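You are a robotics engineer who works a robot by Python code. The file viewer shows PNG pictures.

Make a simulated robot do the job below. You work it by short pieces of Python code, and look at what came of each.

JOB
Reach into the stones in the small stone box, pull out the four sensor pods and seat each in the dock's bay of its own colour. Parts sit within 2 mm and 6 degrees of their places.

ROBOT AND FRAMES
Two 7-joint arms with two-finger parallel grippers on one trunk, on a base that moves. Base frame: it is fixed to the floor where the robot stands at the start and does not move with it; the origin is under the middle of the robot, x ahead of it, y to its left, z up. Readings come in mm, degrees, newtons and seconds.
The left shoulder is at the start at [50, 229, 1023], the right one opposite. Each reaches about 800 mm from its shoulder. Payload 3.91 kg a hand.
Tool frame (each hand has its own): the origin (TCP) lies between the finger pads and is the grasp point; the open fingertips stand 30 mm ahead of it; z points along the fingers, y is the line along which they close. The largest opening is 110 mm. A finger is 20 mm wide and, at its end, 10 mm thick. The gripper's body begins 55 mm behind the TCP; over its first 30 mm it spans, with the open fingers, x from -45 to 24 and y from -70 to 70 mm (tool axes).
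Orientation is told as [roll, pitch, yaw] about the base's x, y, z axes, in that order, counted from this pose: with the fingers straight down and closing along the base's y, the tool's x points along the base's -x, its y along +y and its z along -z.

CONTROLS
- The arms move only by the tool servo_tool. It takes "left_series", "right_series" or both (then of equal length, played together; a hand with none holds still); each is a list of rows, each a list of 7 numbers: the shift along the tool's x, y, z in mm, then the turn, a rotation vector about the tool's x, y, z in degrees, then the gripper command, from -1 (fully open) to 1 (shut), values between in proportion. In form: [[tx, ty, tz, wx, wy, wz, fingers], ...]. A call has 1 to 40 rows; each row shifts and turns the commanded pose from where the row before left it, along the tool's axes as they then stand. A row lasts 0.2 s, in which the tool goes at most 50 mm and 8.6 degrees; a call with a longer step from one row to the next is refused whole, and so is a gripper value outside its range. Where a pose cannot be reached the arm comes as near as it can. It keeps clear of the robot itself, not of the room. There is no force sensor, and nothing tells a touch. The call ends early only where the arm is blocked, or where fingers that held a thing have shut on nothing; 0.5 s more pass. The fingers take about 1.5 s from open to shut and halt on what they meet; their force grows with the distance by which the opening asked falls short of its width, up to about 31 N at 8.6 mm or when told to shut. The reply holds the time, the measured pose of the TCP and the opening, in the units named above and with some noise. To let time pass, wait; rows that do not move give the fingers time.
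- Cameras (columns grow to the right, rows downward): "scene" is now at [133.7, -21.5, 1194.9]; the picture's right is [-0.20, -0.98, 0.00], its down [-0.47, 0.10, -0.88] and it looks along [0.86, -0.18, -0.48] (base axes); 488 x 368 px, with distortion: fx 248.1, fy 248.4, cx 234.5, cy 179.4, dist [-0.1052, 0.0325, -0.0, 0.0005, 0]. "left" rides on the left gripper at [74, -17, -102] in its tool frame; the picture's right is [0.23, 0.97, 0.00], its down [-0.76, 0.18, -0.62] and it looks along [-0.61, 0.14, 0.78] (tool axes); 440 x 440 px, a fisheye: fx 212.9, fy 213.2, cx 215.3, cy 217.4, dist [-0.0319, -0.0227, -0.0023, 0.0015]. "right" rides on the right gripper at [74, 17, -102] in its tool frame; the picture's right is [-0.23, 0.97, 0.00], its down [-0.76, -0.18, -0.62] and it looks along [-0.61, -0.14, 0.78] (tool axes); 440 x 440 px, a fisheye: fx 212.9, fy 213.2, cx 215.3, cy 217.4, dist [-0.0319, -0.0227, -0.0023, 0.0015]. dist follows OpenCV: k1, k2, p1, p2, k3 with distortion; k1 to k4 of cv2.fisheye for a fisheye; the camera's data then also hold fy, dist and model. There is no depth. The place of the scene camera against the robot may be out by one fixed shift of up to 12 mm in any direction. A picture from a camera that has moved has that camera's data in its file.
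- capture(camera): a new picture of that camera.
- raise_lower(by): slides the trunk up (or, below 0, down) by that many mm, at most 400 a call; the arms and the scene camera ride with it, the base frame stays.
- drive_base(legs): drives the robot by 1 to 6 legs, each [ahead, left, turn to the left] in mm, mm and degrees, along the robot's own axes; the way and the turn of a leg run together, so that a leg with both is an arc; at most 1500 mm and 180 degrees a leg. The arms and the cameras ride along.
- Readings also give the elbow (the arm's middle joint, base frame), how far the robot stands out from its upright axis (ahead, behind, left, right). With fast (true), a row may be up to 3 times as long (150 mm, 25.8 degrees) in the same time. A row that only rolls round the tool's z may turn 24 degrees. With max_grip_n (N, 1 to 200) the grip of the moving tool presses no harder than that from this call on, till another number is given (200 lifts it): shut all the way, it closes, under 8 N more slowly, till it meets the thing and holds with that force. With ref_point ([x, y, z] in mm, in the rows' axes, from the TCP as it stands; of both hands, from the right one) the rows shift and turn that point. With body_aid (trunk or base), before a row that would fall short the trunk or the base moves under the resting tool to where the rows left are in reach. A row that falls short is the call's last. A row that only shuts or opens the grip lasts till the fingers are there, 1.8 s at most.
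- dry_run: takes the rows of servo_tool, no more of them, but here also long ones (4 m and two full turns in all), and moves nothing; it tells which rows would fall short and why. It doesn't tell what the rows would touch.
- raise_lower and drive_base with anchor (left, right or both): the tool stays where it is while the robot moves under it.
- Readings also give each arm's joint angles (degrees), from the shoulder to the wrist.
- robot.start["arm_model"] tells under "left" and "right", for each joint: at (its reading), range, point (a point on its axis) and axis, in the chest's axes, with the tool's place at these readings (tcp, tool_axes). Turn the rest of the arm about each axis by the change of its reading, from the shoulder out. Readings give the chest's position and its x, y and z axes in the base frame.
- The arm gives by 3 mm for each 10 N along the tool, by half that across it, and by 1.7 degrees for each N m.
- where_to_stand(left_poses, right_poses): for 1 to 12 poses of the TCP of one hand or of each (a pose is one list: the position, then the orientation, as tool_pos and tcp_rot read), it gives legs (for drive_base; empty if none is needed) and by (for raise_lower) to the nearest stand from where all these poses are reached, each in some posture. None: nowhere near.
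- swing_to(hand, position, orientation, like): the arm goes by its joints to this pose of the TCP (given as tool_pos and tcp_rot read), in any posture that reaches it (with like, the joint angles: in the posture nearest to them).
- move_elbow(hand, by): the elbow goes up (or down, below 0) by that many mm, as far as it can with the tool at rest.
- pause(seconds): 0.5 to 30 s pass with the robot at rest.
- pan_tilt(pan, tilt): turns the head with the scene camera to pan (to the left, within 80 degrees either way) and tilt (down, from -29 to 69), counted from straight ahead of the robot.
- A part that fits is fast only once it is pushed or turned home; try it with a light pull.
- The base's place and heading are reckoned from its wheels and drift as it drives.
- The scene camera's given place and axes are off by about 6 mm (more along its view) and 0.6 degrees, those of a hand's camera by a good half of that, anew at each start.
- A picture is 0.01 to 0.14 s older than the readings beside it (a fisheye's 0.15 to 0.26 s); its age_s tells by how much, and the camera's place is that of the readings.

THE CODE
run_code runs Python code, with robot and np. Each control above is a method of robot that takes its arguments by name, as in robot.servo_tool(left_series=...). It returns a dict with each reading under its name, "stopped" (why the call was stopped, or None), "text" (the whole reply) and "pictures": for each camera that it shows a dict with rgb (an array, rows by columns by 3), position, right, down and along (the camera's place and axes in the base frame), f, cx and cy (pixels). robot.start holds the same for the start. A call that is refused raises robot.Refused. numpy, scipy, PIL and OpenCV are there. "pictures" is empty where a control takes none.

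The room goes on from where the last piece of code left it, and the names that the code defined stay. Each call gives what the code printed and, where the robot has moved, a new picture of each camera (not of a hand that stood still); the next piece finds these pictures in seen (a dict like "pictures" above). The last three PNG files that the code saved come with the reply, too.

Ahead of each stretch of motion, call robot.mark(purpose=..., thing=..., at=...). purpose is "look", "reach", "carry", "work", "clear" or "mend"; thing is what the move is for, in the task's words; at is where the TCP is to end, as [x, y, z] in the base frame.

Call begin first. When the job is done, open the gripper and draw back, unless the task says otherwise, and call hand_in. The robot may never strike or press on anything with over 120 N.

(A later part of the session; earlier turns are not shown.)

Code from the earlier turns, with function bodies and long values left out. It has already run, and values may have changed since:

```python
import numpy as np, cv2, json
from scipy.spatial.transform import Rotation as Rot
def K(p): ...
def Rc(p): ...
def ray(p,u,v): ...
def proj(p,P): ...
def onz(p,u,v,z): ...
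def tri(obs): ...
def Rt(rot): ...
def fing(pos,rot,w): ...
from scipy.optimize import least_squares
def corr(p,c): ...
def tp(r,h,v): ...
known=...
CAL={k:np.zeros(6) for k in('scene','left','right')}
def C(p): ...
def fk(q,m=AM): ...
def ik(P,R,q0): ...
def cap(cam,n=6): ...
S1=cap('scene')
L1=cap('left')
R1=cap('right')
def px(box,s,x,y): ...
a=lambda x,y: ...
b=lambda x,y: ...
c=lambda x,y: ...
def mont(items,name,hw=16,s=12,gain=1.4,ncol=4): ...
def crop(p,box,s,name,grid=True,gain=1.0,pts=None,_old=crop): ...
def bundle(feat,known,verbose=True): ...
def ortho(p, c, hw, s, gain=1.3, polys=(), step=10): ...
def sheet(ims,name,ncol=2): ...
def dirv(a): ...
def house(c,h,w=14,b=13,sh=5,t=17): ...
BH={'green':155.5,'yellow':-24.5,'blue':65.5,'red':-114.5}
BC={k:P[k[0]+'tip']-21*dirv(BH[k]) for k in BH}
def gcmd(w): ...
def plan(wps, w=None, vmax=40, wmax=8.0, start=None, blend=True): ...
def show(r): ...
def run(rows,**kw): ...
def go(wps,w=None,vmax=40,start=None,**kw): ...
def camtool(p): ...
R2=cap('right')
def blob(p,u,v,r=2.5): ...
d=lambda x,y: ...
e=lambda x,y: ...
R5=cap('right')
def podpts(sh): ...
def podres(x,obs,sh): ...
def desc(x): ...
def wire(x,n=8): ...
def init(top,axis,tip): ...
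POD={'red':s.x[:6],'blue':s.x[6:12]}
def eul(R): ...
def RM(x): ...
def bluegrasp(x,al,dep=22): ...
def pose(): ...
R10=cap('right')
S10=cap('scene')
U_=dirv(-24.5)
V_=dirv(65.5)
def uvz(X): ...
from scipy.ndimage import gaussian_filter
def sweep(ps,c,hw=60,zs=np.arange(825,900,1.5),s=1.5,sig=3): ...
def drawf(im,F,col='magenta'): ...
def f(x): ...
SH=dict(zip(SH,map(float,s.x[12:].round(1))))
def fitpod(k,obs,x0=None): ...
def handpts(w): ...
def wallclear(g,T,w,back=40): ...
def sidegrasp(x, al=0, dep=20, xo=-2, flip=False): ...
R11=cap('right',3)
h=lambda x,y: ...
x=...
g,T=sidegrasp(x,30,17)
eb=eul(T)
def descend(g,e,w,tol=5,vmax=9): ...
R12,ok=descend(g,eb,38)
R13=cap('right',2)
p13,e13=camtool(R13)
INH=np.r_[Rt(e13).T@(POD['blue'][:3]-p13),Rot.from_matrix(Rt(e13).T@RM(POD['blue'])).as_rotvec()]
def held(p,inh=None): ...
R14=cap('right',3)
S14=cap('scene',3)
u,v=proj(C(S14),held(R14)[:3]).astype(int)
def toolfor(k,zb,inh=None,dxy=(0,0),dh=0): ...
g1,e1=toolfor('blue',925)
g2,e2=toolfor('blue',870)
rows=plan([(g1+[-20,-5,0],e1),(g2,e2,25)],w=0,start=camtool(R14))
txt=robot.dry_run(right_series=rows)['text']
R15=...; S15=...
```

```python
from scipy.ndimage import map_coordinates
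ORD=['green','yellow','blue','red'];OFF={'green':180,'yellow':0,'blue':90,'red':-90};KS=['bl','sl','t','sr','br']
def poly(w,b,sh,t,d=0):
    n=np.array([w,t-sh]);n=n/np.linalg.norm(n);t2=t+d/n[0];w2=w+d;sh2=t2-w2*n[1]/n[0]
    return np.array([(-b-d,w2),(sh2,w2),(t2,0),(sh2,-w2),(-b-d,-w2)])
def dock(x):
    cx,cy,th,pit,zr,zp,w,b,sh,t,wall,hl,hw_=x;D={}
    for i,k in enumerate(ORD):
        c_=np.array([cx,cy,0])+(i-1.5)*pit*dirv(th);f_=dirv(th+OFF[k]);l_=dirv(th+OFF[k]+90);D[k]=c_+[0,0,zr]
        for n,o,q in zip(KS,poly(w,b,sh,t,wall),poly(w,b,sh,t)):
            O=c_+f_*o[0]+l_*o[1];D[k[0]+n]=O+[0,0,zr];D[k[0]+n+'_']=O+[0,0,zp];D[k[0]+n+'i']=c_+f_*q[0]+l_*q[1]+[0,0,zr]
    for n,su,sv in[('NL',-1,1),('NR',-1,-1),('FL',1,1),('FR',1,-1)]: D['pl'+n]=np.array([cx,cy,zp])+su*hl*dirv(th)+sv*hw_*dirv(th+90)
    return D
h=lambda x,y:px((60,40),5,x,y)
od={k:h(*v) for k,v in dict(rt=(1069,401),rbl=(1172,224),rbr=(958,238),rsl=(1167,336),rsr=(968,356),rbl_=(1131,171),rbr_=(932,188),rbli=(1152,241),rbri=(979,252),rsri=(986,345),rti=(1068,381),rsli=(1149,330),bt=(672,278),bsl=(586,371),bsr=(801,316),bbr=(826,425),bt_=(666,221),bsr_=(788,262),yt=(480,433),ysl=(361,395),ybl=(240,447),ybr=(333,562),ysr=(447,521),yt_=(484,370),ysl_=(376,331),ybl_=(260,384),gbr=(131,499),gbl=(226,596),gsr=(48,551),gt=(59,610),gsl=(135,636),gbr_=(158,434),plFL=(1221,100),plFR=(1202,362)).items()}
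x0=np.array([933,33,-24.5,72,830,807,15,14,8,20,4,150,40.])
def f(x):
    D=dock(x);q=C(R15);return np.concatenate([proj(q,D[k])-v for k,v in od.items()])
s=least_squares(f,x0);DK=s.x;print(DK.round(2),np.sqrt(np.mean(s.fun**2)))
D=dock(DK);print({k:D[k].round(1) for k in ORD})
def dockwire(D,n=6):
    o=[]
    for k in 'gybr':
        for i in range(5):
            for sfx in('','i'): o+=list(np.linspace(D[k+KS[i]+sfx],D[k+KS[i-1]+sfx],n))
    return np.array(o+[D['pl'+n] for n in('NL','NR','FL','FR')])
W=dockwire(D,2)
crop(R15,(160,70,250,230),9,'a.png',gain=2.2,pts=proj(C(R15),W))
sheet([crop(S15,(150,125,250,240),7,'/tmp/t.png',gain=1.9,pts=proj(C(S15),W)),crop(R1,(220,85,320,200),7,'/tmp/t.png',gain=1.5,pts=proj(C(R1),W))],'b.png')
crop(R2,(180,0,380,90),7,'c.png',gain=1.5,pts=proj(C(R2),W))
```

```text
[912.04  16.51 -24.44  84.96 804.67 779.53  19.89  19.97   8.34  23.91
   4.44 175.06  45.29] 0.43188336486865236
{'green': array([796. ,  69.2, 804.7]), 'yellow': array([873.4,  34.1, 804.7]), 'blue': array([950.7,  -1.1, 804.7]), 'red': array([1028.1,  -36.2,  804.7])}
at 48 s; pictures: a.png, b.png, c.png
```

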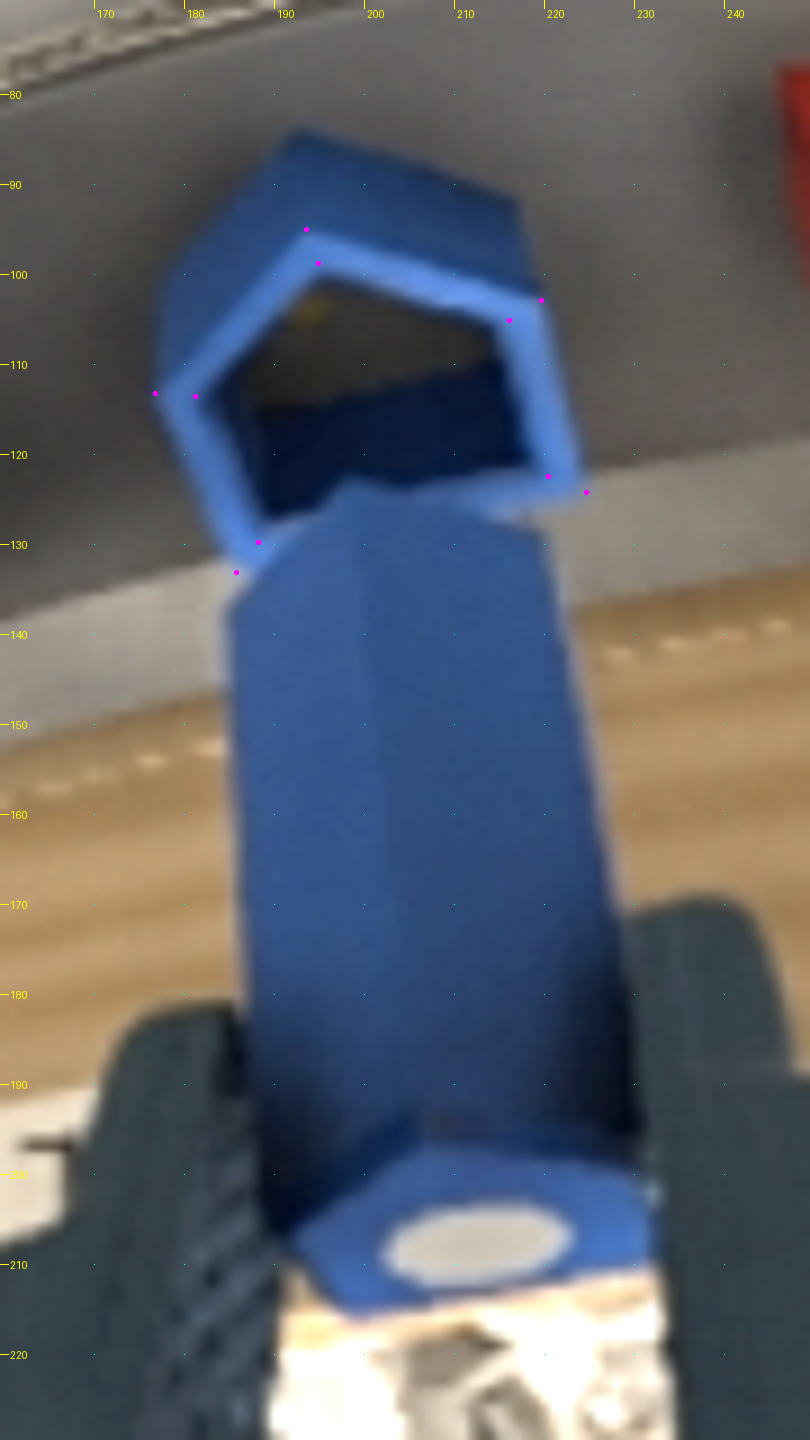

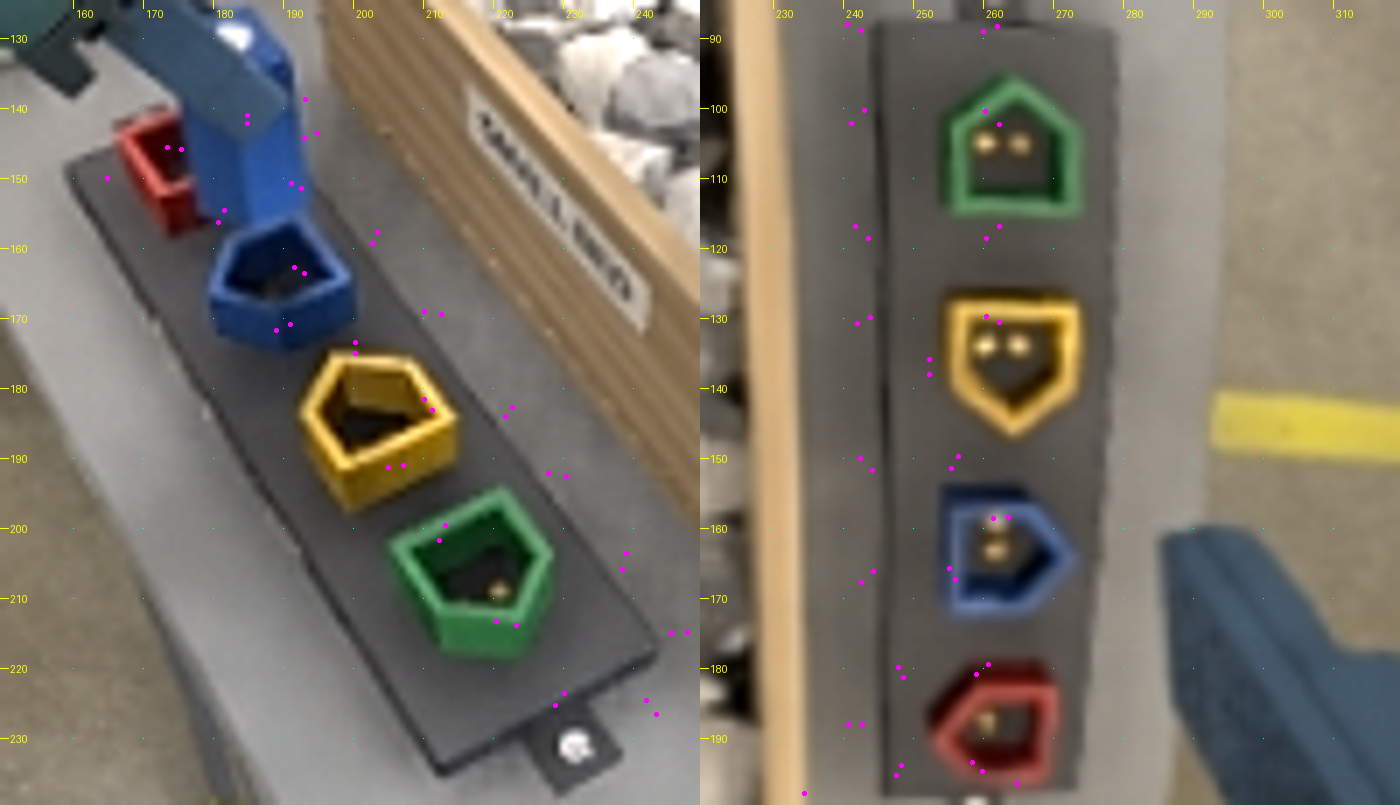

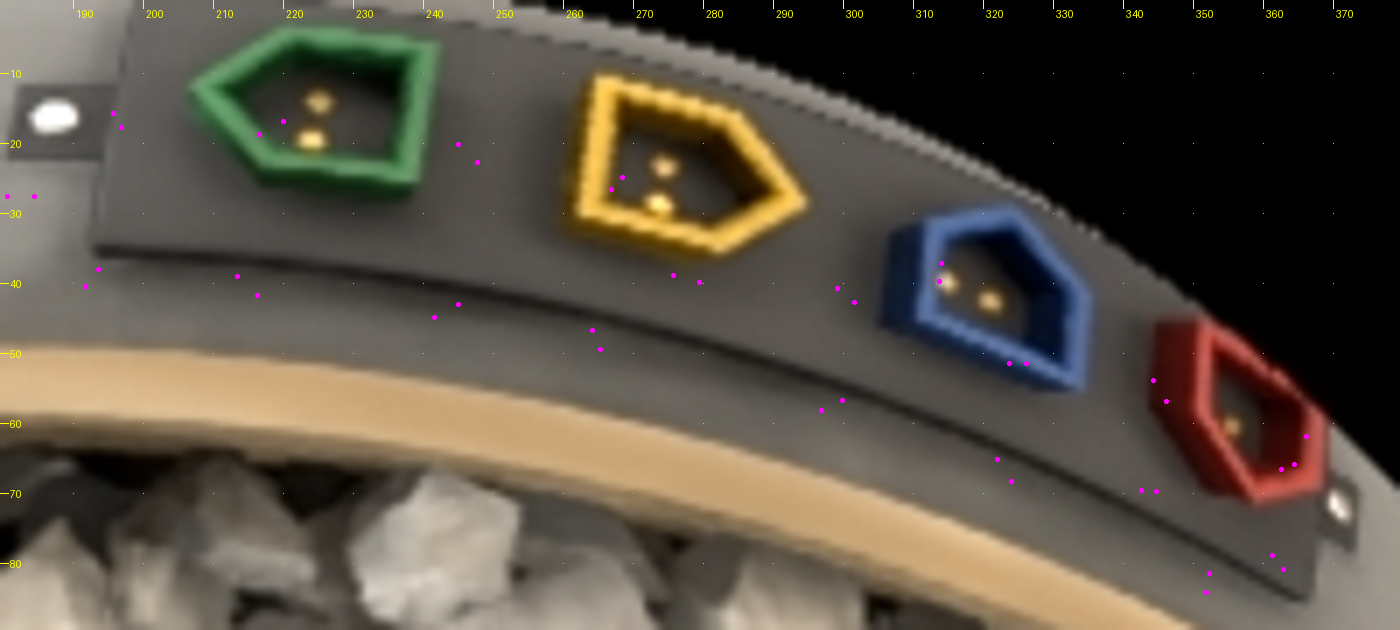

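```python
def edgepts(p,q,segs,mode='edge',rad=2.0,sp=2.5):
    # segs: (A,B) 3D; returns per segment the found pixels
    img=p['rgb'].astype(float);out=[]
    for A,B in segs:
        L=np.linalg.norm(np.diff(proj(q,np.array([A,B])),axis=0));n=max(2,int(L*.6/sp)+1);t=np.linspace(.2,.8,n)[:,None]
        X=A+(B-A)*t;uv=proj(q,X);tg=proj(q,X+(B-A)*.01)-uv;tg/=np.linalg.norm(tg,axis=1)[:,None];nr=tg[:,::-1]*[1,-1]
        ss=np.arange(-rad,rad+.01,.1);pts=[]
        for c_,n_,t_ in zip(uv,nr,tg):
            def smp(o): return np.mean([np.stack([map_coordinates(img[...,k],[c_[1]+n_[1]*(ss+o)+t_[1]*j,c_[0]+n_[0]*(ss+o)+t_[0]*j],order=1) for k in range(3)],1) for j in(-1,0,1)],0)
            sc=np.linalg.norm(smp(.8)-smp(-.8),axis=1) if mode=='edge' else (2*smp(0)-smp(1.5)-smp(-1.5)).sum(1)
            sc=gaussian_filter(sc,3,mode='nearest');i=sc.argmax()
            if 0<i<len(ss)-1 and sc[i]>6: pts.append(c_+n_*ss[i])
        out.append(np.array(pts).reshape(-1,2))
    return out
def camrays(p,uv): return np.array([Rc(p).T@ray(p,*z) for z in uv]).reshape(-1,3)
def segres(q,A,B,rays):
    n=np.cross(A-q['position'],B-q['position']);return q['f']*rays@(Rc(q).T@n)/np.linalg.norm(n)
def shift(q,d):
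    q=dict(q);q['position']=q['position']+d[:3];R=Rot.from_rotvec(np.radians(d[3:])).as_matrix()
    for k in('right','down','along'):q[k]=R@q[k]
    return q
def docksegs(D,mode,bays='gybr',skip=()):
    o=[]
    for k in bays:
        for i in range(5):
            a_,b_=k+KS[i],k+KS[i-1]
            if a_ in skip: continue
            if mode=='edge': o+=[(D[a_],D[b_]),(D[a_+'i'],D[b_+'i'])]
            else: o.append(((D[a_]+D[a_+'i'])/2,(D[b_]+D[b_+'i'])/2))
    return o
k_=72/DK[3];cp=C(R15)['position'];DK=np.r_[cp[:2]+(DK[:2]-cp[:2])*k_,DK[2],72,cp[2]+(DK[4:6]-cp[2])*k_,DK[6:]*k_];print(DK.round(1))
views=[(R15,'edge','gybr',('bbl',)),(R2,'ridge','gybr',()),(R1,'ridge','gybr',()),(R14,'ridge','gy',()),(S1,'ridge','gybr',()),(S14,'ridge','gybr',()),(S15,'ridge','gy',()),(L1,'ridge','gybr',())]
def fitdock(views,DK,it=3):
    dv=np.zeros((len(views),6));cr=CAL['right'].copy();cr0=cr.copy()
    def cam(i,x):
        p=views[i][0];return shift(corr(p,x[13:19] if p['cam']=='right' else CAL[p['cam']]),x[19+6*i:25+6*i])
    x=np.r_[DK,cr,dv.ravel()]
    for _ in range(it):
        D=dock(x[:13]);obs=[[camrays(p,z) for z in edgepts(p,cam(i,x),docksegs(D,m,b,sk),m,rad=1.8 if m=='edge' else 2.5)] for i,(p,m,b,sk) in enumerate(views)]
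        def f(x):
            D=dock(x[:13]);r=[]
            for i,(p,m,b,sk) in enumerate(views):
                q=cam(i,x)
                for (A,B),ry in zip(docksegs(D,m,b,sk),obs[i]): r.append(segres(q,A,B,ry)/.5)
                r.append(x[19+6*i:25+6*i]/([1,1,1,.12,.12,.12] if p['cam']=='right' else [3,3,3,.3,.3,.3]))
            for p,X,u,v in known[4:8]: r.append((proj(corr(p,x[13:19]),X)-[u,v])/1.)
            r.append((x[13:19]-cr0)/[2,2,3,.3,.3,.3]);r.append(x[[11,12]]-DK[[11,12]]);r.append([x[4]-x[5]-DK[4]+DK[5]])
            return np.concatenate(r)
        s=least_squares(f,x,loss='soft_l1',max_nfev=8);x=s.x
    print(x[:13].round(2),'cal',x[13:19].round(2),'rms',np.sqrt(np.mean(s.fun**2)).round(2));print(x[19:].reshape(-1,6).round(2))
    return x,[cam(i,x) for i in range(len(views))]
xd,qs=fitdock(views,DK)
D=dock(xd[:13]);print({k:D[k].round(1) for k in ORD});W=dockwire(D,2)
crop(R15,(60,50,310,180),6,'a.png',gain=2,pts=proj(qs[0],W))
sheet([crop(S15,(150,125,250,240),7,'/tmp/t.png',gain=1.9,pts=proj(qs[6],W)),crop(R1,(220,85,320,200),7,'/tmp/t.png',gain=1.5,pts=proj(qs[2],W))],'b.png')
```

```text
[931.2  34.1 -24.4  72.  833.7 812.4  16.9  16.9   7.1  20.3   3.8 148.4
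  38.4]
[931.08  33.94 -24.7   71.92 832.49 811.19  15.89  16.     6.39  19.19
   4.75 148.35  38.38] cal [ 3.39 -2.41  0.81 -0.24  0.26 -0.  ] rms 0.6
[[ 0.01 -0.32 -1.32  0.    0.06 -0.07]
 [-0.54  0.88  0.6   0.03 -0.04  0.14]
 [-0.02  0.16  0.24  0.02 -0.02 -0.05]
 [ 0.89 -0.17  0.18 -0.01 -0.08 -0.02]
 [-0.83 -0.29  0.25 -0.06 -0.05  0.02]
 [-0.28 -1.62 -0.4  -0.03  0.09  0.02]
 [-0.27 -1.47 -0.43 -0.04  0.09  0.04]
 [-0.24 -0.1  -0.64  0.03  0.05  0.05]]
{'green': array([833.1,  79. , 832.5]), 'yellow': array([898.4,  49. , 832.5]), 'blue': array([963.7,  18.9, 832.5]), 'red': array([1029.1,  -11.1,  832.5])}
at 48 s; pictures: a.png, b.png
```

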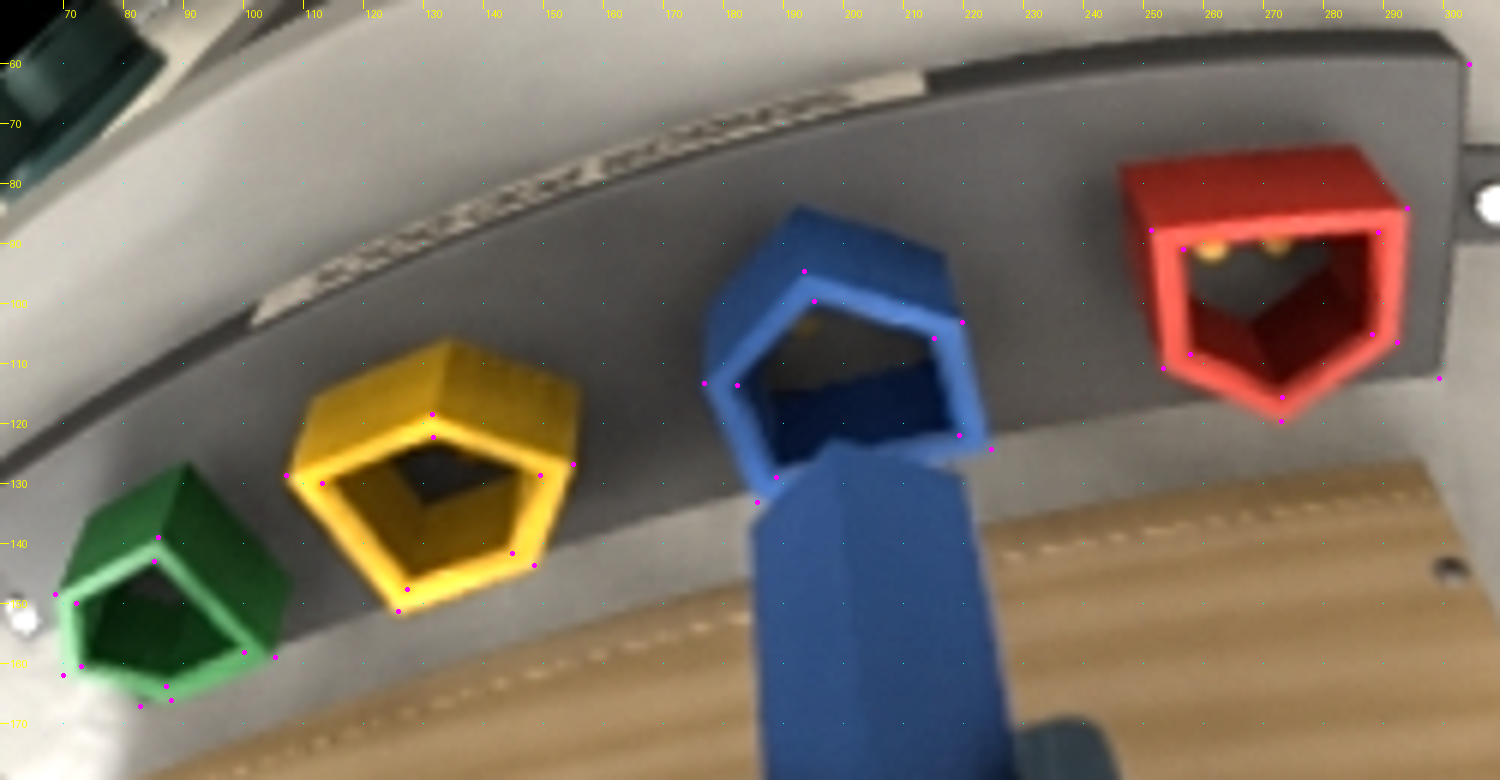

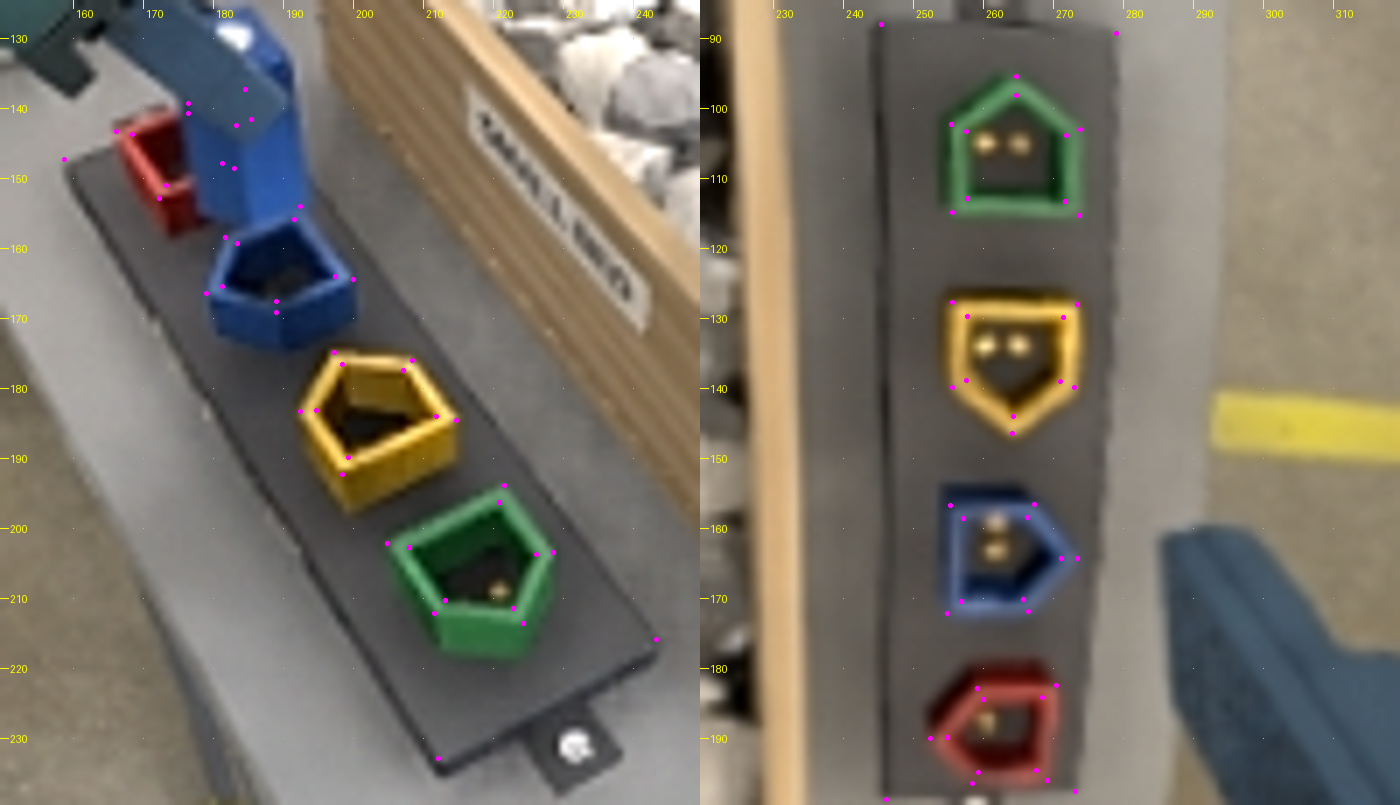

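```python
DK=xd[:13];CAL['right']=xd[13:19];DD=dock(DK)
for k in ORD: BH[k]=DK[2]+OFF[k];BC[k]=DD[k]-1.8*dirv(BH[k])
SOFF=xd[19:].reshape(-1,6)[5]
def C(p):
    q=corr(p,CAL[p['cam']])
    return shift(q,SOFF) if p['cam']=='scene' and p['position'][1]>300 else q
print(S1['position'],S14['position'])
def podsegs(x,names,sh=None):
    D=podpts(sh or SH);R=RM(x);return [tuple(x[:3]+R@D[j] for j in n.split('-')) for n in names]
h=lambda x,y:px((160,70),9,x,y)
def fitheld(items,inh,shape=False,it=3,rad=2):
    # items: (picture, picture of the hand camera at that time, edge names, point obs)
    keys=['w','b','sh','t','H'];x=np.r_[inh,[SH[k] for k in keys]];x00=x.copy()
    for _ in range(it):
        sh=dict(SH,**dict(zip(keys,x[6:])))
        obs=[[camrays(p,z) for z in edgepts(p,C(p),podsegs(held(ph,x[:6]),nm,sh),rad=rad,sp=4)] for p,ph,nm,po in items]
        def f(x):
            sh=dict(SH,**dict(zip(keys,x[6:])));r=[]
            for (p,ph,nm,po),ob in zip(items,obs):
                X=held(ph,x[:6]);q=C(p)
                for (A,B),ry in zip(podsegs(X,nm,sh),ob): r.append(segres(q,A,B,ry)/(.5 if p['cam']=='right' else 1.))
                r.append(np.array(podres(X,[(p,*o) for o in po],sh))/.5)
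            r.append([x[1]/1.]);r.append(np.degrees(RM(x)[[0,2],1])/1.5);r.append((x[6:]-x00[6:])/(1. if shape else .01))
            return np.concatenate(r)
        s=least_squares(f,x,loss='soft_l1',max_nfev=10);x=s.x
    R=RM(x);print('inh',x[:3].round(1),'axis',R[:,2].round(3),'side',R[:,1].round(3),'shape',x[6:].round(1),'rms',np.sqrt(np.mean(s.fun**2)).round(2))
    if shape: SH.update(dict(zip(keys,map(float,x[6:]))))
    return x[:6]
E=['sl-sl_','sr-sr_','t-t_','t_-sl_','t_-sr_','bl-br']
print(INH[:3],RM(INH)[:,2])
INH=fitheld([(R15,R15,E,[('d',*h(478,1243),2),('t',*h(420,1112))]),(R14,R14,E,[]),(S14,R14,['bl-bl_','bl-br','sl_-bl_'],[('d',332,124.3)]),(S15,R15,['bl-bl_','t-t_'],[('d',182.7,129.8,.5)])],INH,shape=True)
desc(held(R15));print(BC['blue'],BH['blue'])
crop(R15,(160,110,250,230),8,'a.png',gain=2,pts=proj(C(R15),wire(held(R15))))
sheet([crop(S15,(160,115,215,180),10,'/tmp/t.png',gain=1.9,pts=proj(C(S15),wire(held(R15)))),crop(S14,(290,95,345,160),10,'/tmp/t.png',gain=1.9,pts=proj(C(S14),wire(held(R14))))],'b.png')
```

```text
[ 588.1  199.  1278.8] [ 655.73333333  320.9        1279.9       ]
[-7.79932608 -0.51509679 14.89578852] [-4.96500213e-01 -3.46721847e-04 -8.68036531e-01]
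inh [-8.8  0.  17.3] axis [-0.502  0.001 -0.865] side [ 0.008 -1.    -0.005] shape [15.  14.2  7.6 19.6 66.8] rms 0.86
top [965.8  20.4 934.5] axis [-0.005 -0.003  1.   ] tilt 0.3 tip [0.418 0.909 0.005] head 65.3 side [-0.909  0.418 -0.003] bottom [966.1  20.6 867.7]
[962.99642333  17.27253423 832.48750021] 65.29713055603364
at 48 s; pictures: a.png, b.png
```

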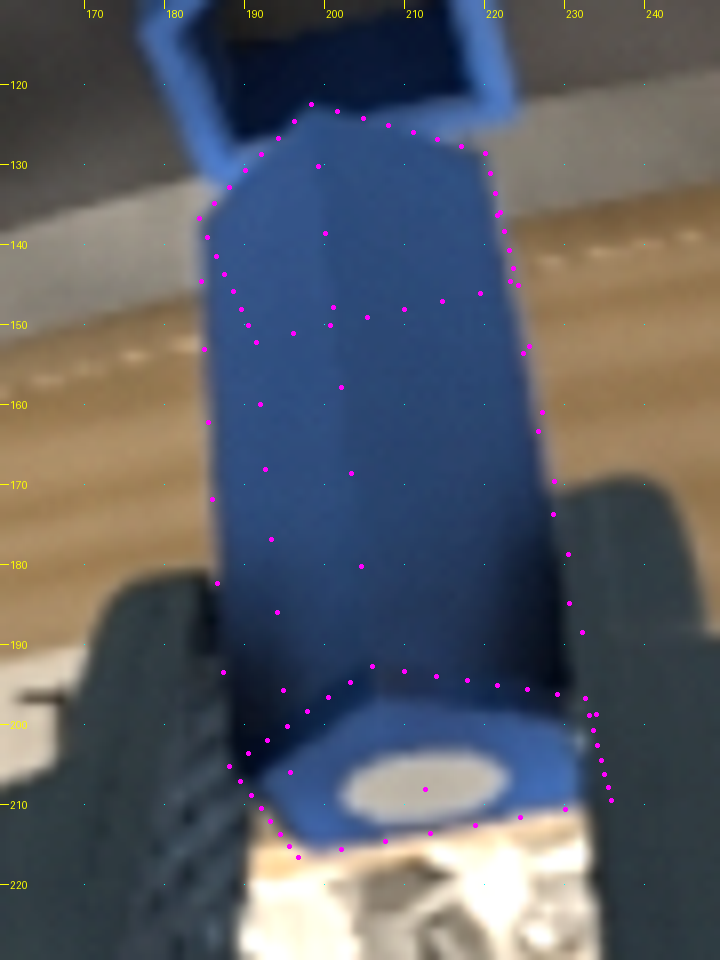

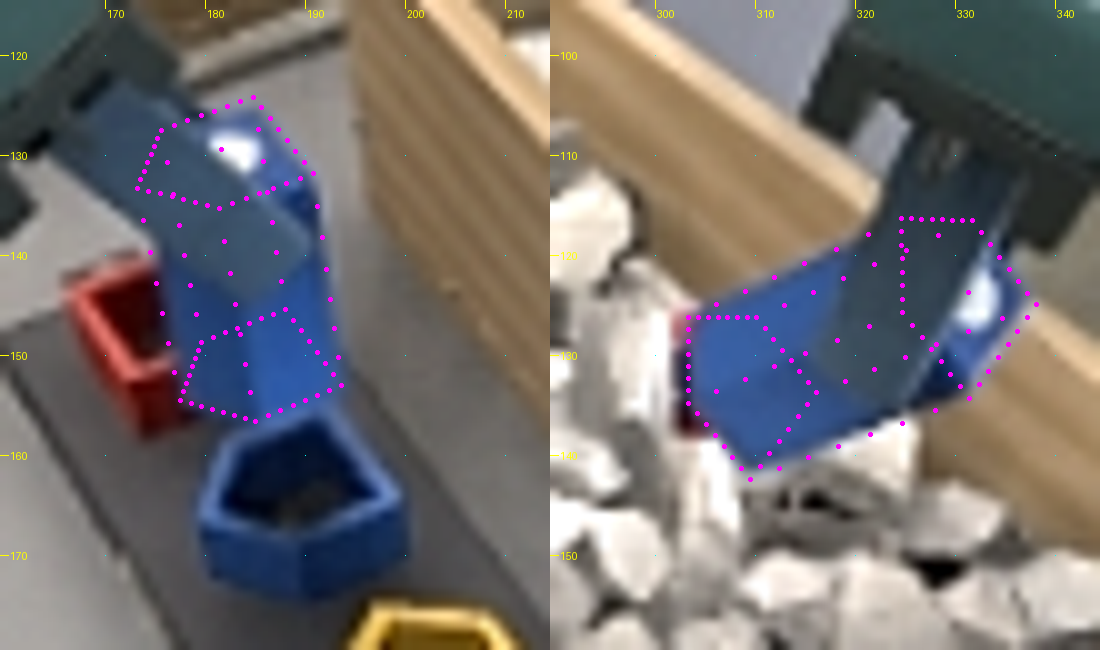

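```python
for k in ORD: BC[k]=DD[k]-1.2*dirv(BH[k])
g3,e3=toolfor('blue',837)
r=go([(g3,e3)],w=0,vmax=15,start=camtool(R15))
def check(k,box=(150,80,270,230),s=8):
    Rr=cap('right',4);Ss=cap('scene',4);x=held(Rr);desc(x);print('bay',BC[k].round(1),round(BH[k],1))
    W=np.array([DD[k[0]+n+sf] for n in KS for sf in('','i')])
    crop(Rr,box,s,'a.png',gain=2,pts=proj(C(Rr),np.r_[W,wire(x,2)]))
    u,v=proj(C(Ss),BC[k]).astype(int)
    sheet([crop(Ss,(u-22,v-38,u+22,v+20),16,'/tmp/t.png',gain=2.1,pts=pp) for pp in(None,proj(C(Ss),np.r_[W,wire(x,2)]))],'b.png')
    return Rr,Ss
R16,S16=check('blue')
```

```text
t 49.4 stop None pos [971.2, 32.8, 914.3] rot [-0.2, -30.0, -114.0] w 29.1 q [102.0, 32.4, -118.9, 92.9, -92.5, 95.0, -23.3] elb [785.7, -48.9, 1190.9] chest [580.2, 403.4, 1143.7]
top [963.2  17.4 903.7] axis [ 0.005 -0.001  1.   ] tilt 0.3 tip [ 0.418  0.909 -0.001] head 65.3 side [-0.909  0.418  0.005] bottom [962.9  17.4 836.9]
bay [963.2  17.8 832.5] 65.3
at 50 s; pictures: scene, right, a.png, b.png
```

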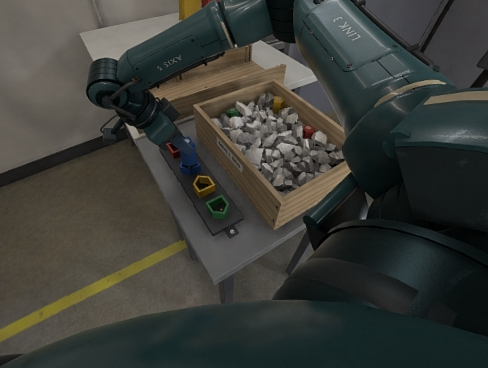

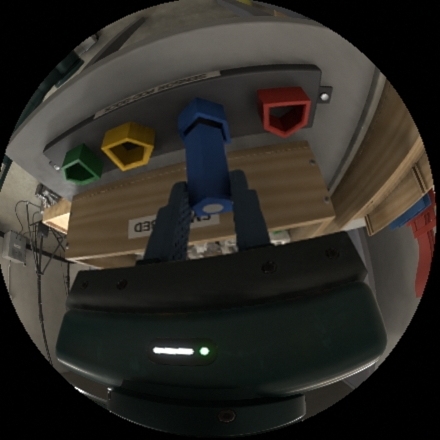

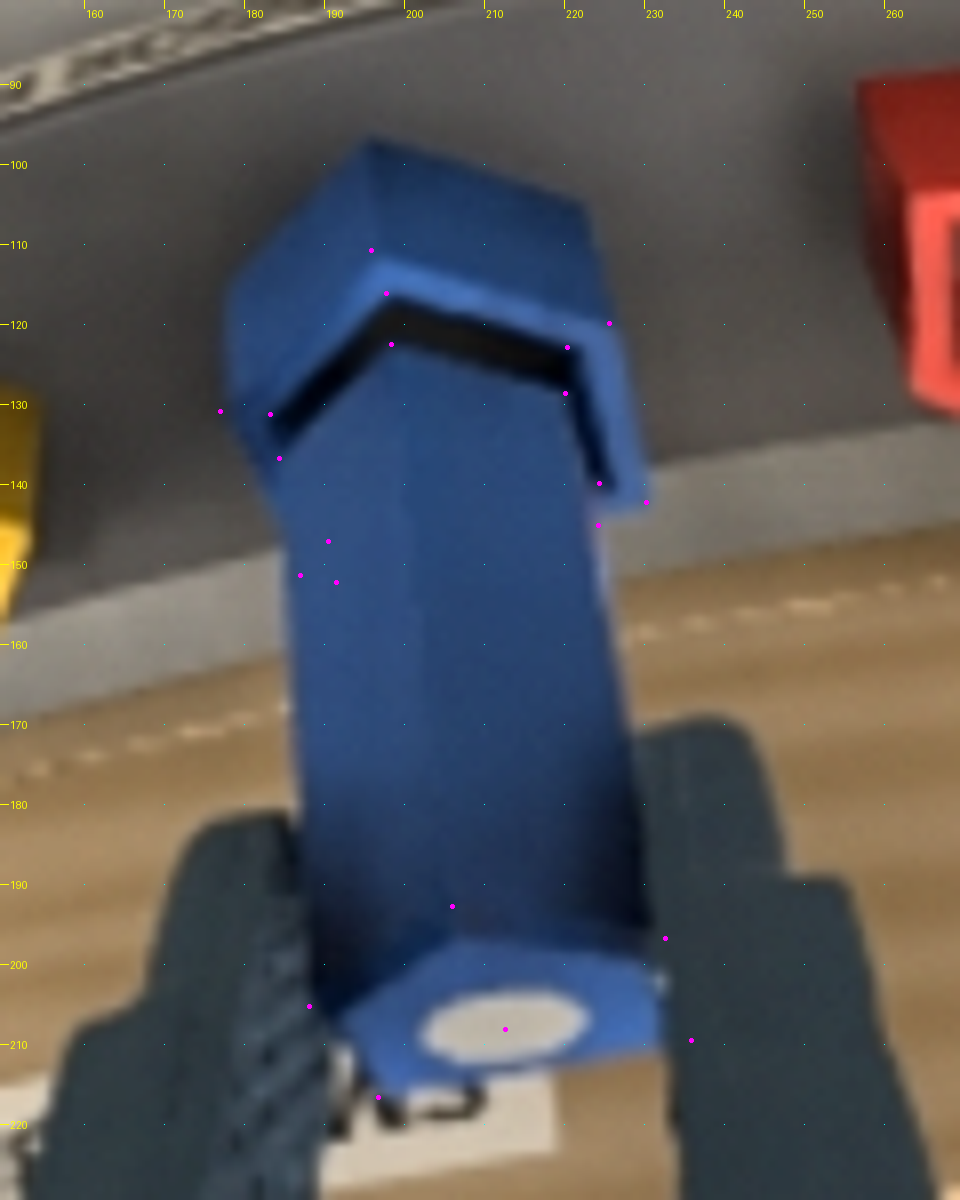

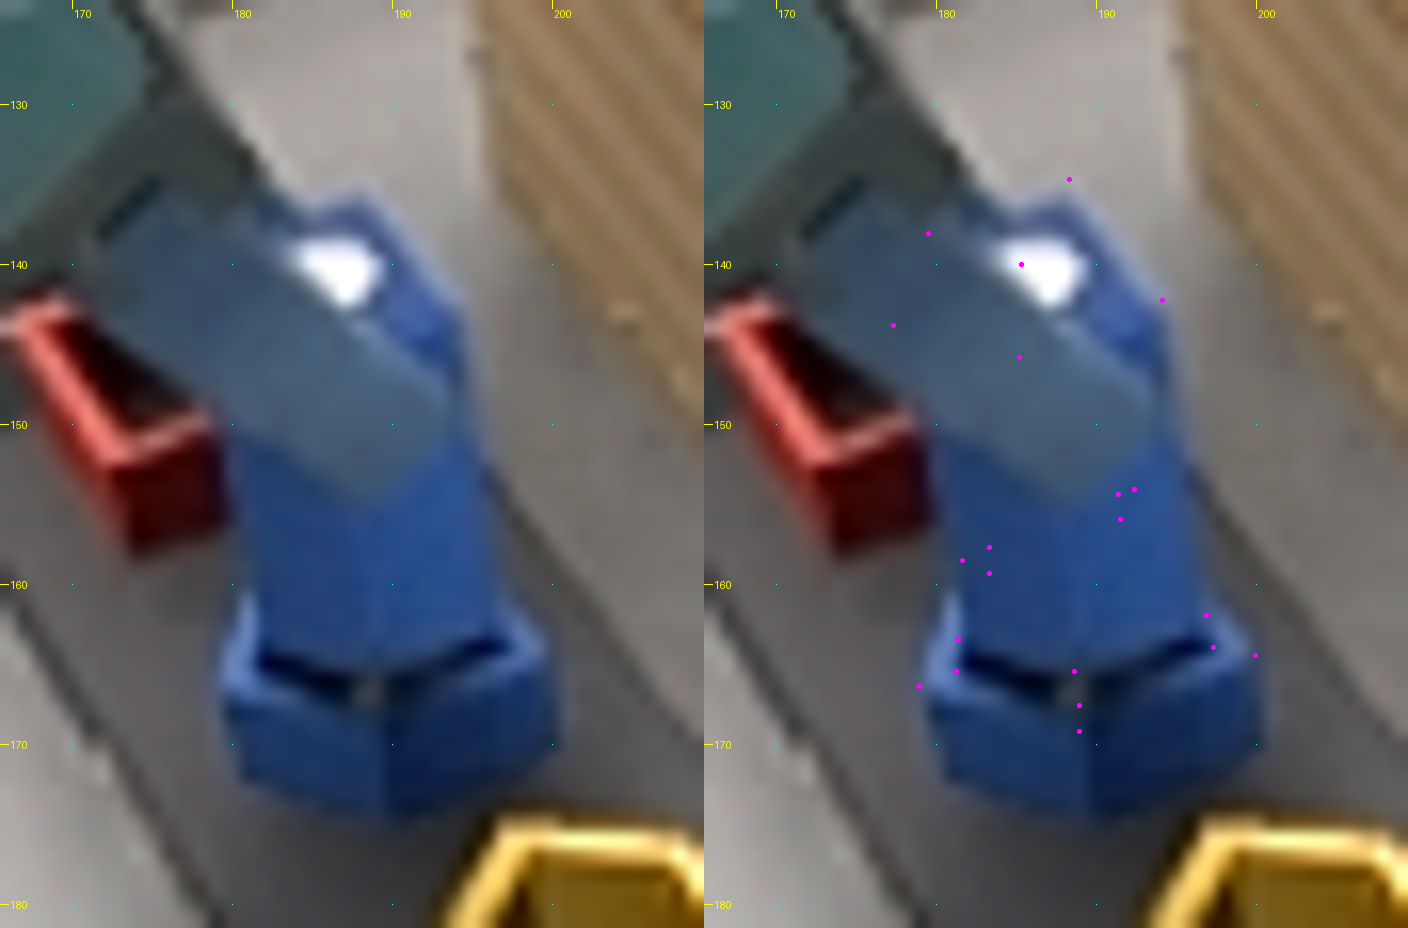

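```python
def rel(d,n=2,w=0):
    q,e=pose();v=Rt(e).T@np.array(d,float)/n
    return run([[*map(float,v),0,0,0,gcmd(w)]]*n)
r=rel(0.7*U_+0.2*V_+[0,0,-12],2)
p=cap('right',1);x=held(p);desc(x)
zb=(x[:3]-SH['H']*RM(x)[:,2])[2]
if zb<827 and not r['stopped']:
    robot.mark(purpose='work',thing='blue sensor pod',at=toolfor('blue',809)[0].round().tolist())
    r=rel([0,0,806.5-zb],3)
R17,S17=check('blue')
```

```text
t 52.7 stop None pos [970.0, 32.2, 902.9] rot [-0.1, -30.0, -114.1] w 29.1 q [100.6, 31.9, -119.3, 92.1, -93.4, 93.9, -23.0] elb [787.2, -46.5, 1186.0] chest [580.2, 403.4, 1143.7]
top [963.7  16.  891.1] axis [ 0.003 -0.001  1.   ] tilt 0.2 tip [ 0.416  0.91  -0.001] head 65.4 side [-0.91   0.416  0.003] bottom [963.5  16.1 824.3]
t 53.8 stop None pos [970.3, 33.1, 889.8] rot [-0.1, -30.3, -114.1] w 29.1 q [98.9, 31.3, -119.8, 91.2, -94.4, 92.9, -22.6] elb [792.4, -43.2, 1177.1] chest [579.2, 402.7, 1144.6]
top [962.9  17.5 877. ] axis [0.004 0.004 1.   ] tilt 0.3 tip [ 0.419  0.908 -0.006] head 65.2 side [-0.908  0.419  0.002] bottom [962.6  17.2 810.3]
bay [963.2  17.8 832.5] 65.3
at 54 s; pictures: scene, right, a.png, b.png
```

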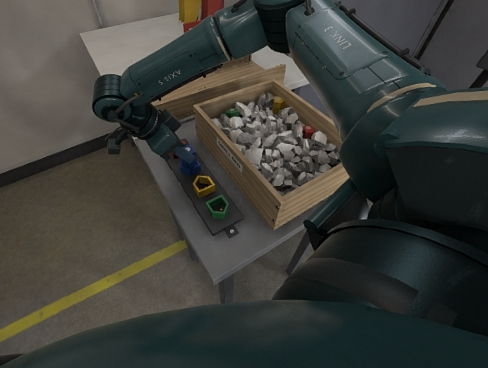

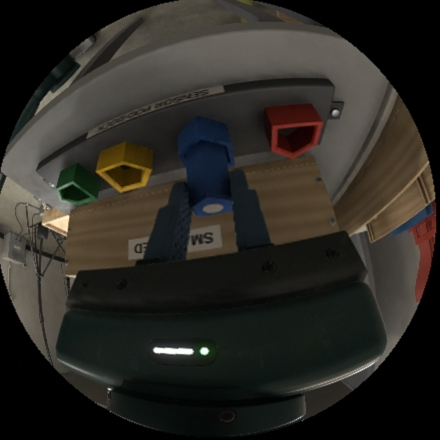

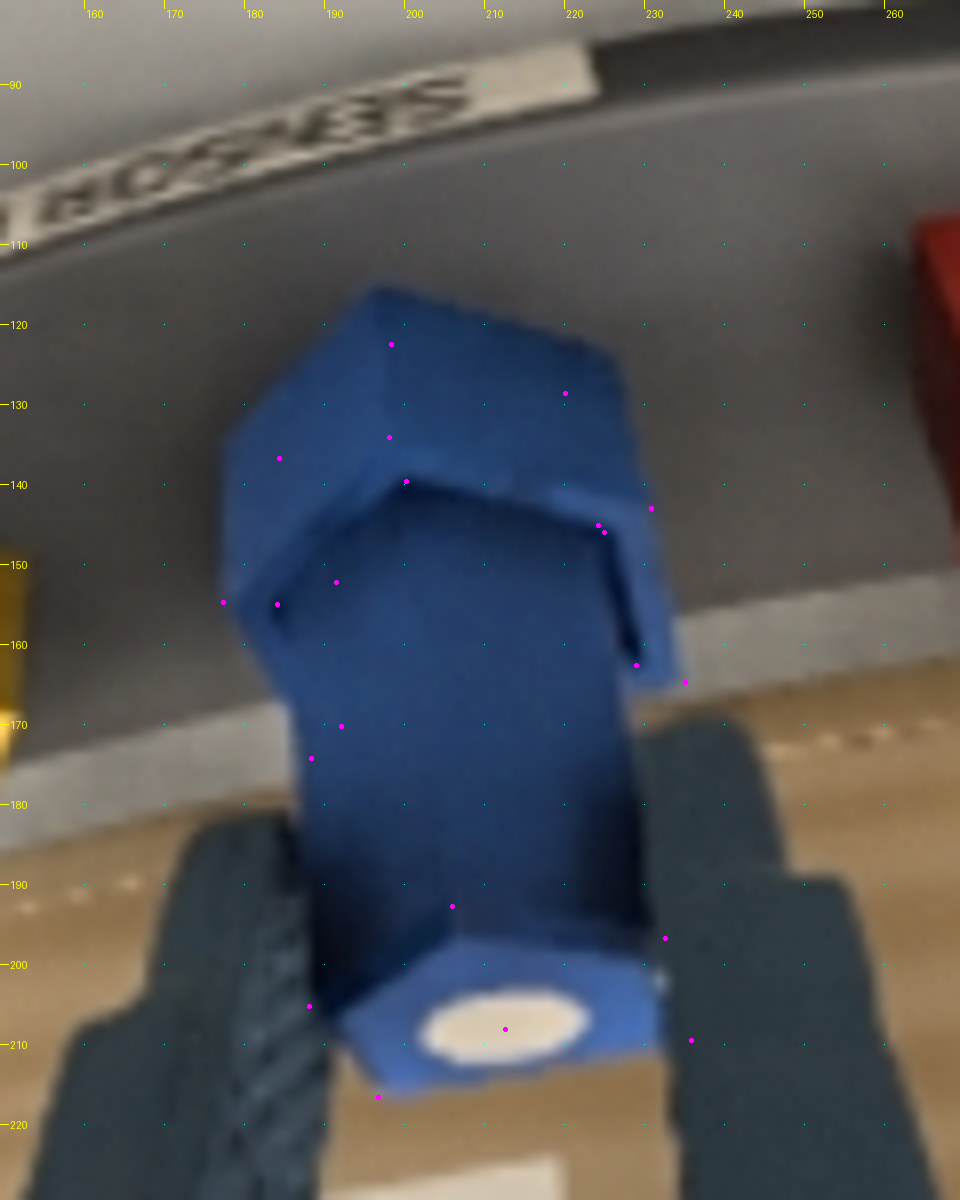

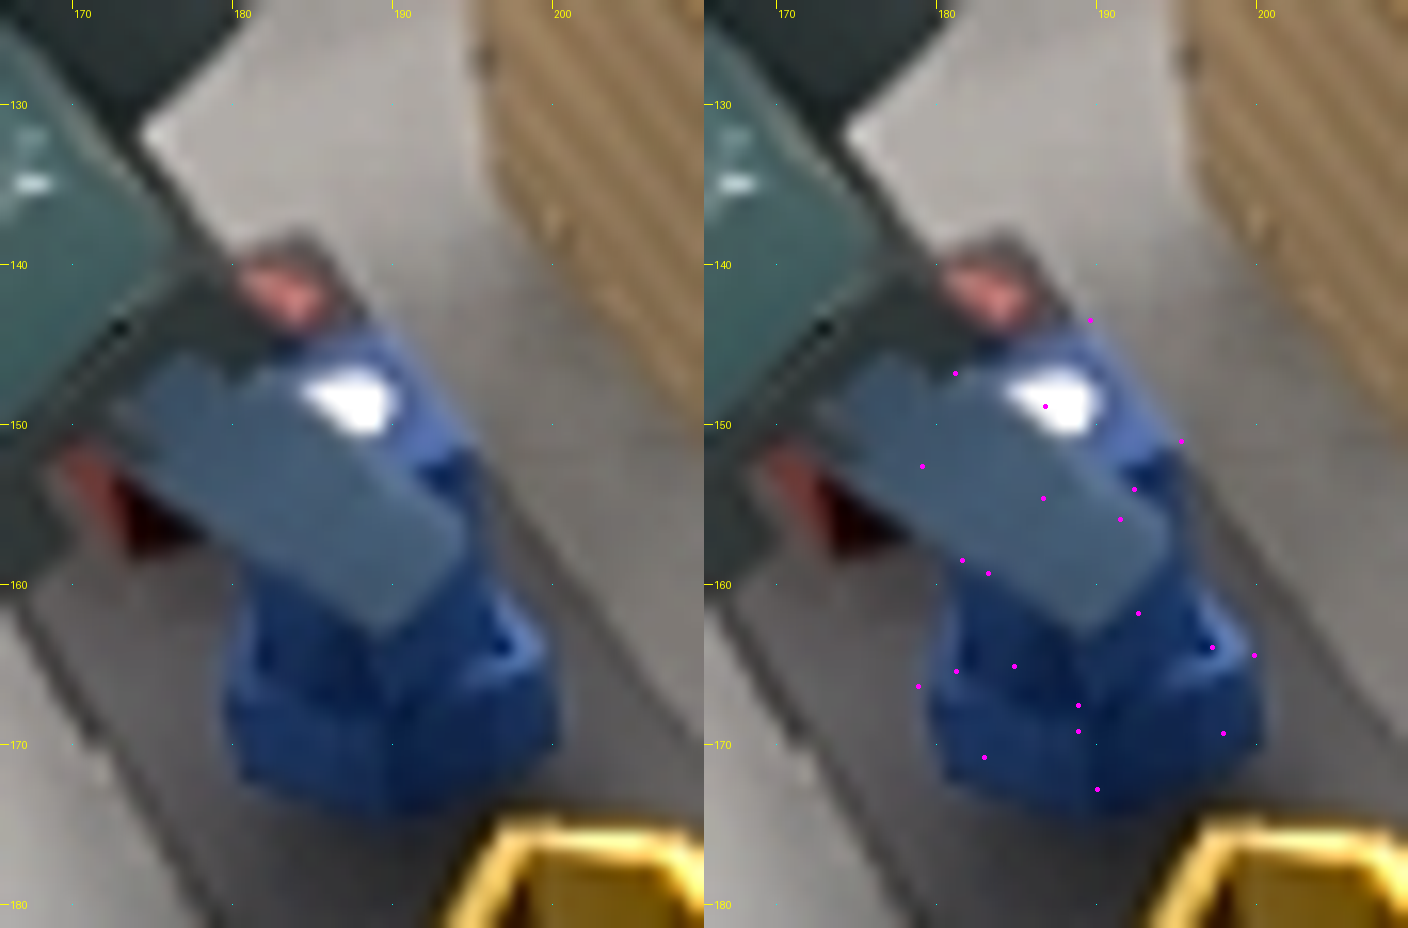

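```python
def bot(p): x=held(p);return (x[:3]-SH['H']*RM(x)[:,2]).round(1)
r=rel([0,0,-4],1);R18=cap('right',2);print(bot(R18))
r=rel([0,0,10.5],2);R19=cap('right',2);print(bot(R19))
sheet([crop(p,(165,100,245,225),6,'/tmp/t.png',gain=2.2) for p in(R17,R18,R19)],'a.png',3)
```

```text
t 54.8 stop None pos [970.7, 33.3, 889.7] rot [-0.1, -30.6, -114.2] w 29.1 q [98.7, 31.0, -119.7, 90.7, -94.3, 93.0, -22.8] elb [791.0, -43.1, 1176.5] chest [579.1, 404.8, 1145.7]
[962.9  16.8 812.2]
t 55.7 stop None pos [972.8, 32.2, 891.8] rot [-0.2, -30.1, -114.0] w 29.1 q [99.2, 31.6, -119.5, 91.3, -94.2, 93.0, -22.9] elb [791.4, -44.0, 1178.3] chest [579.0, 403.5, 1145.4]
[964.2  17.5 812.4]
at 56 s; pictures: scene, a.png
```

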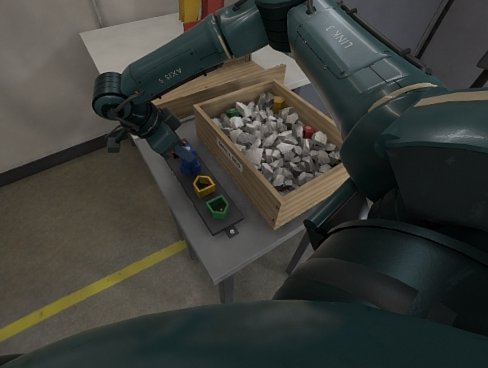

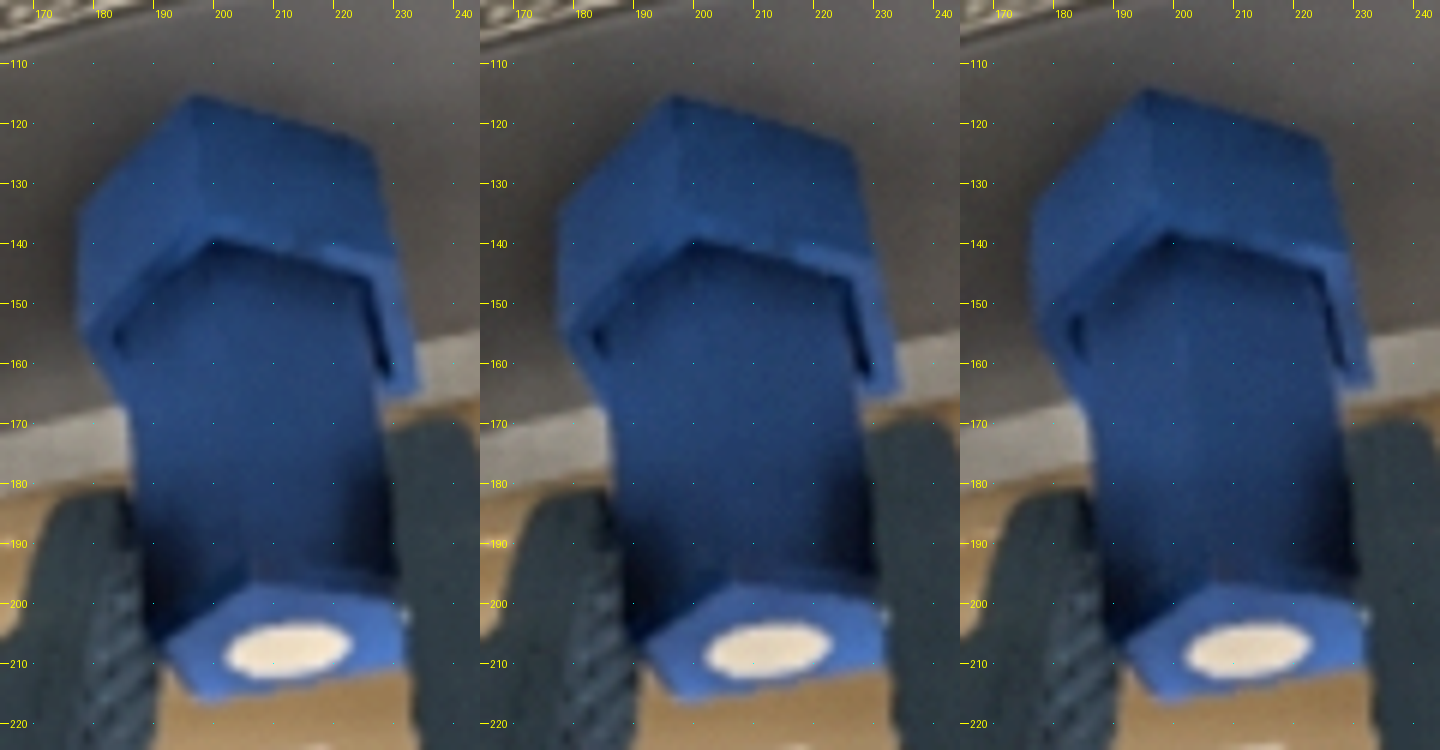

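```python
def locate(p,bays,extra=(),zfree=False):
    # pose correction of one picture against the dock (and the plate height)
    x=np.r_[np.zeros(6),DK[5]]
    def sg(x):
        dk=DK.copy();dk[5]=x[6];D=dock(dk);return docksegs(D,'edge',bays)+[tuple(D[j] for j in n.split('-')) for n in extra]
    for _ in range(3):
        obs=[camrays(p,z) for z in edgepts(p,shift(C(p),x[:6]),sg(x),rad=1.8)]
        def f(x):
            q=shift(C(p),x[:6]);return np.concatenate([segres(q,A,B,ry)/.5 for (A,B),ry in zip(sg(x),obs)]+[x[:6]/[1.5,1.5,1.5,.15,.15,.15],[(x[6]-DK[5])/(10 if zfree else .01)]])
        x=least_squares(f,x,loss='soft_l1').x
    return x
for p in(R15,R16,R17,R18,R19):
    x=locate(p,'yr',['rbl_-rbr_','ybl_-ysl_','ysl_-yt_','bt_-bsr_','bt_-bsl_'],True)
    print(x.round(2),'pod bottom',(bot(p)+x[:3]+np.cross(np.radians(x[3:6]),bot(p)-p['position'])).round(1))
crop(R19,(40,60,360,240),4,'a.png',gain=1.8)
crop(R5,(205,105,260,155),16,'b.png',gain=2.6)
```

```text
[-1.2000e-01 -3.3000e-01 -1.2800e+00  1.0000e-02  3.0000e-02 -8.0000e-02
  8.1142e+02] pod bottom [965.8  20.4 866.4]
[-6.5000e-01  4.0000e-02 -1.2000e+00 -5.0000e-02 -5.0000e-02 -1.5000e-01
  8.1137e+02] pod bottom [962.1  17.5 835.7]
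[ 2.0000e-02 -1.6000e-01 -3.0000e-02  1.0000e-02  2.0000e-02 -5.0000e-02
  8.1127e+02] pod bottom [962.5  17.1 810.3]
[-1.4000e-01  1.8000e-01 -1.9000e+00  1.0000e-02  3.0000e-02 -1.1000e-01
  8.1133e+02] pod bottom [962.5  17.1 810.3]
[-1.0100e+00 -5.7000e-01 -7.8000e-01 -5.0000e-02 -3.0000e-02 -2.0000e-02
  8.1128e+02] pod bottom [963.2  16.8 811.7]
at 56 s; pictures: a.png, b.png
```

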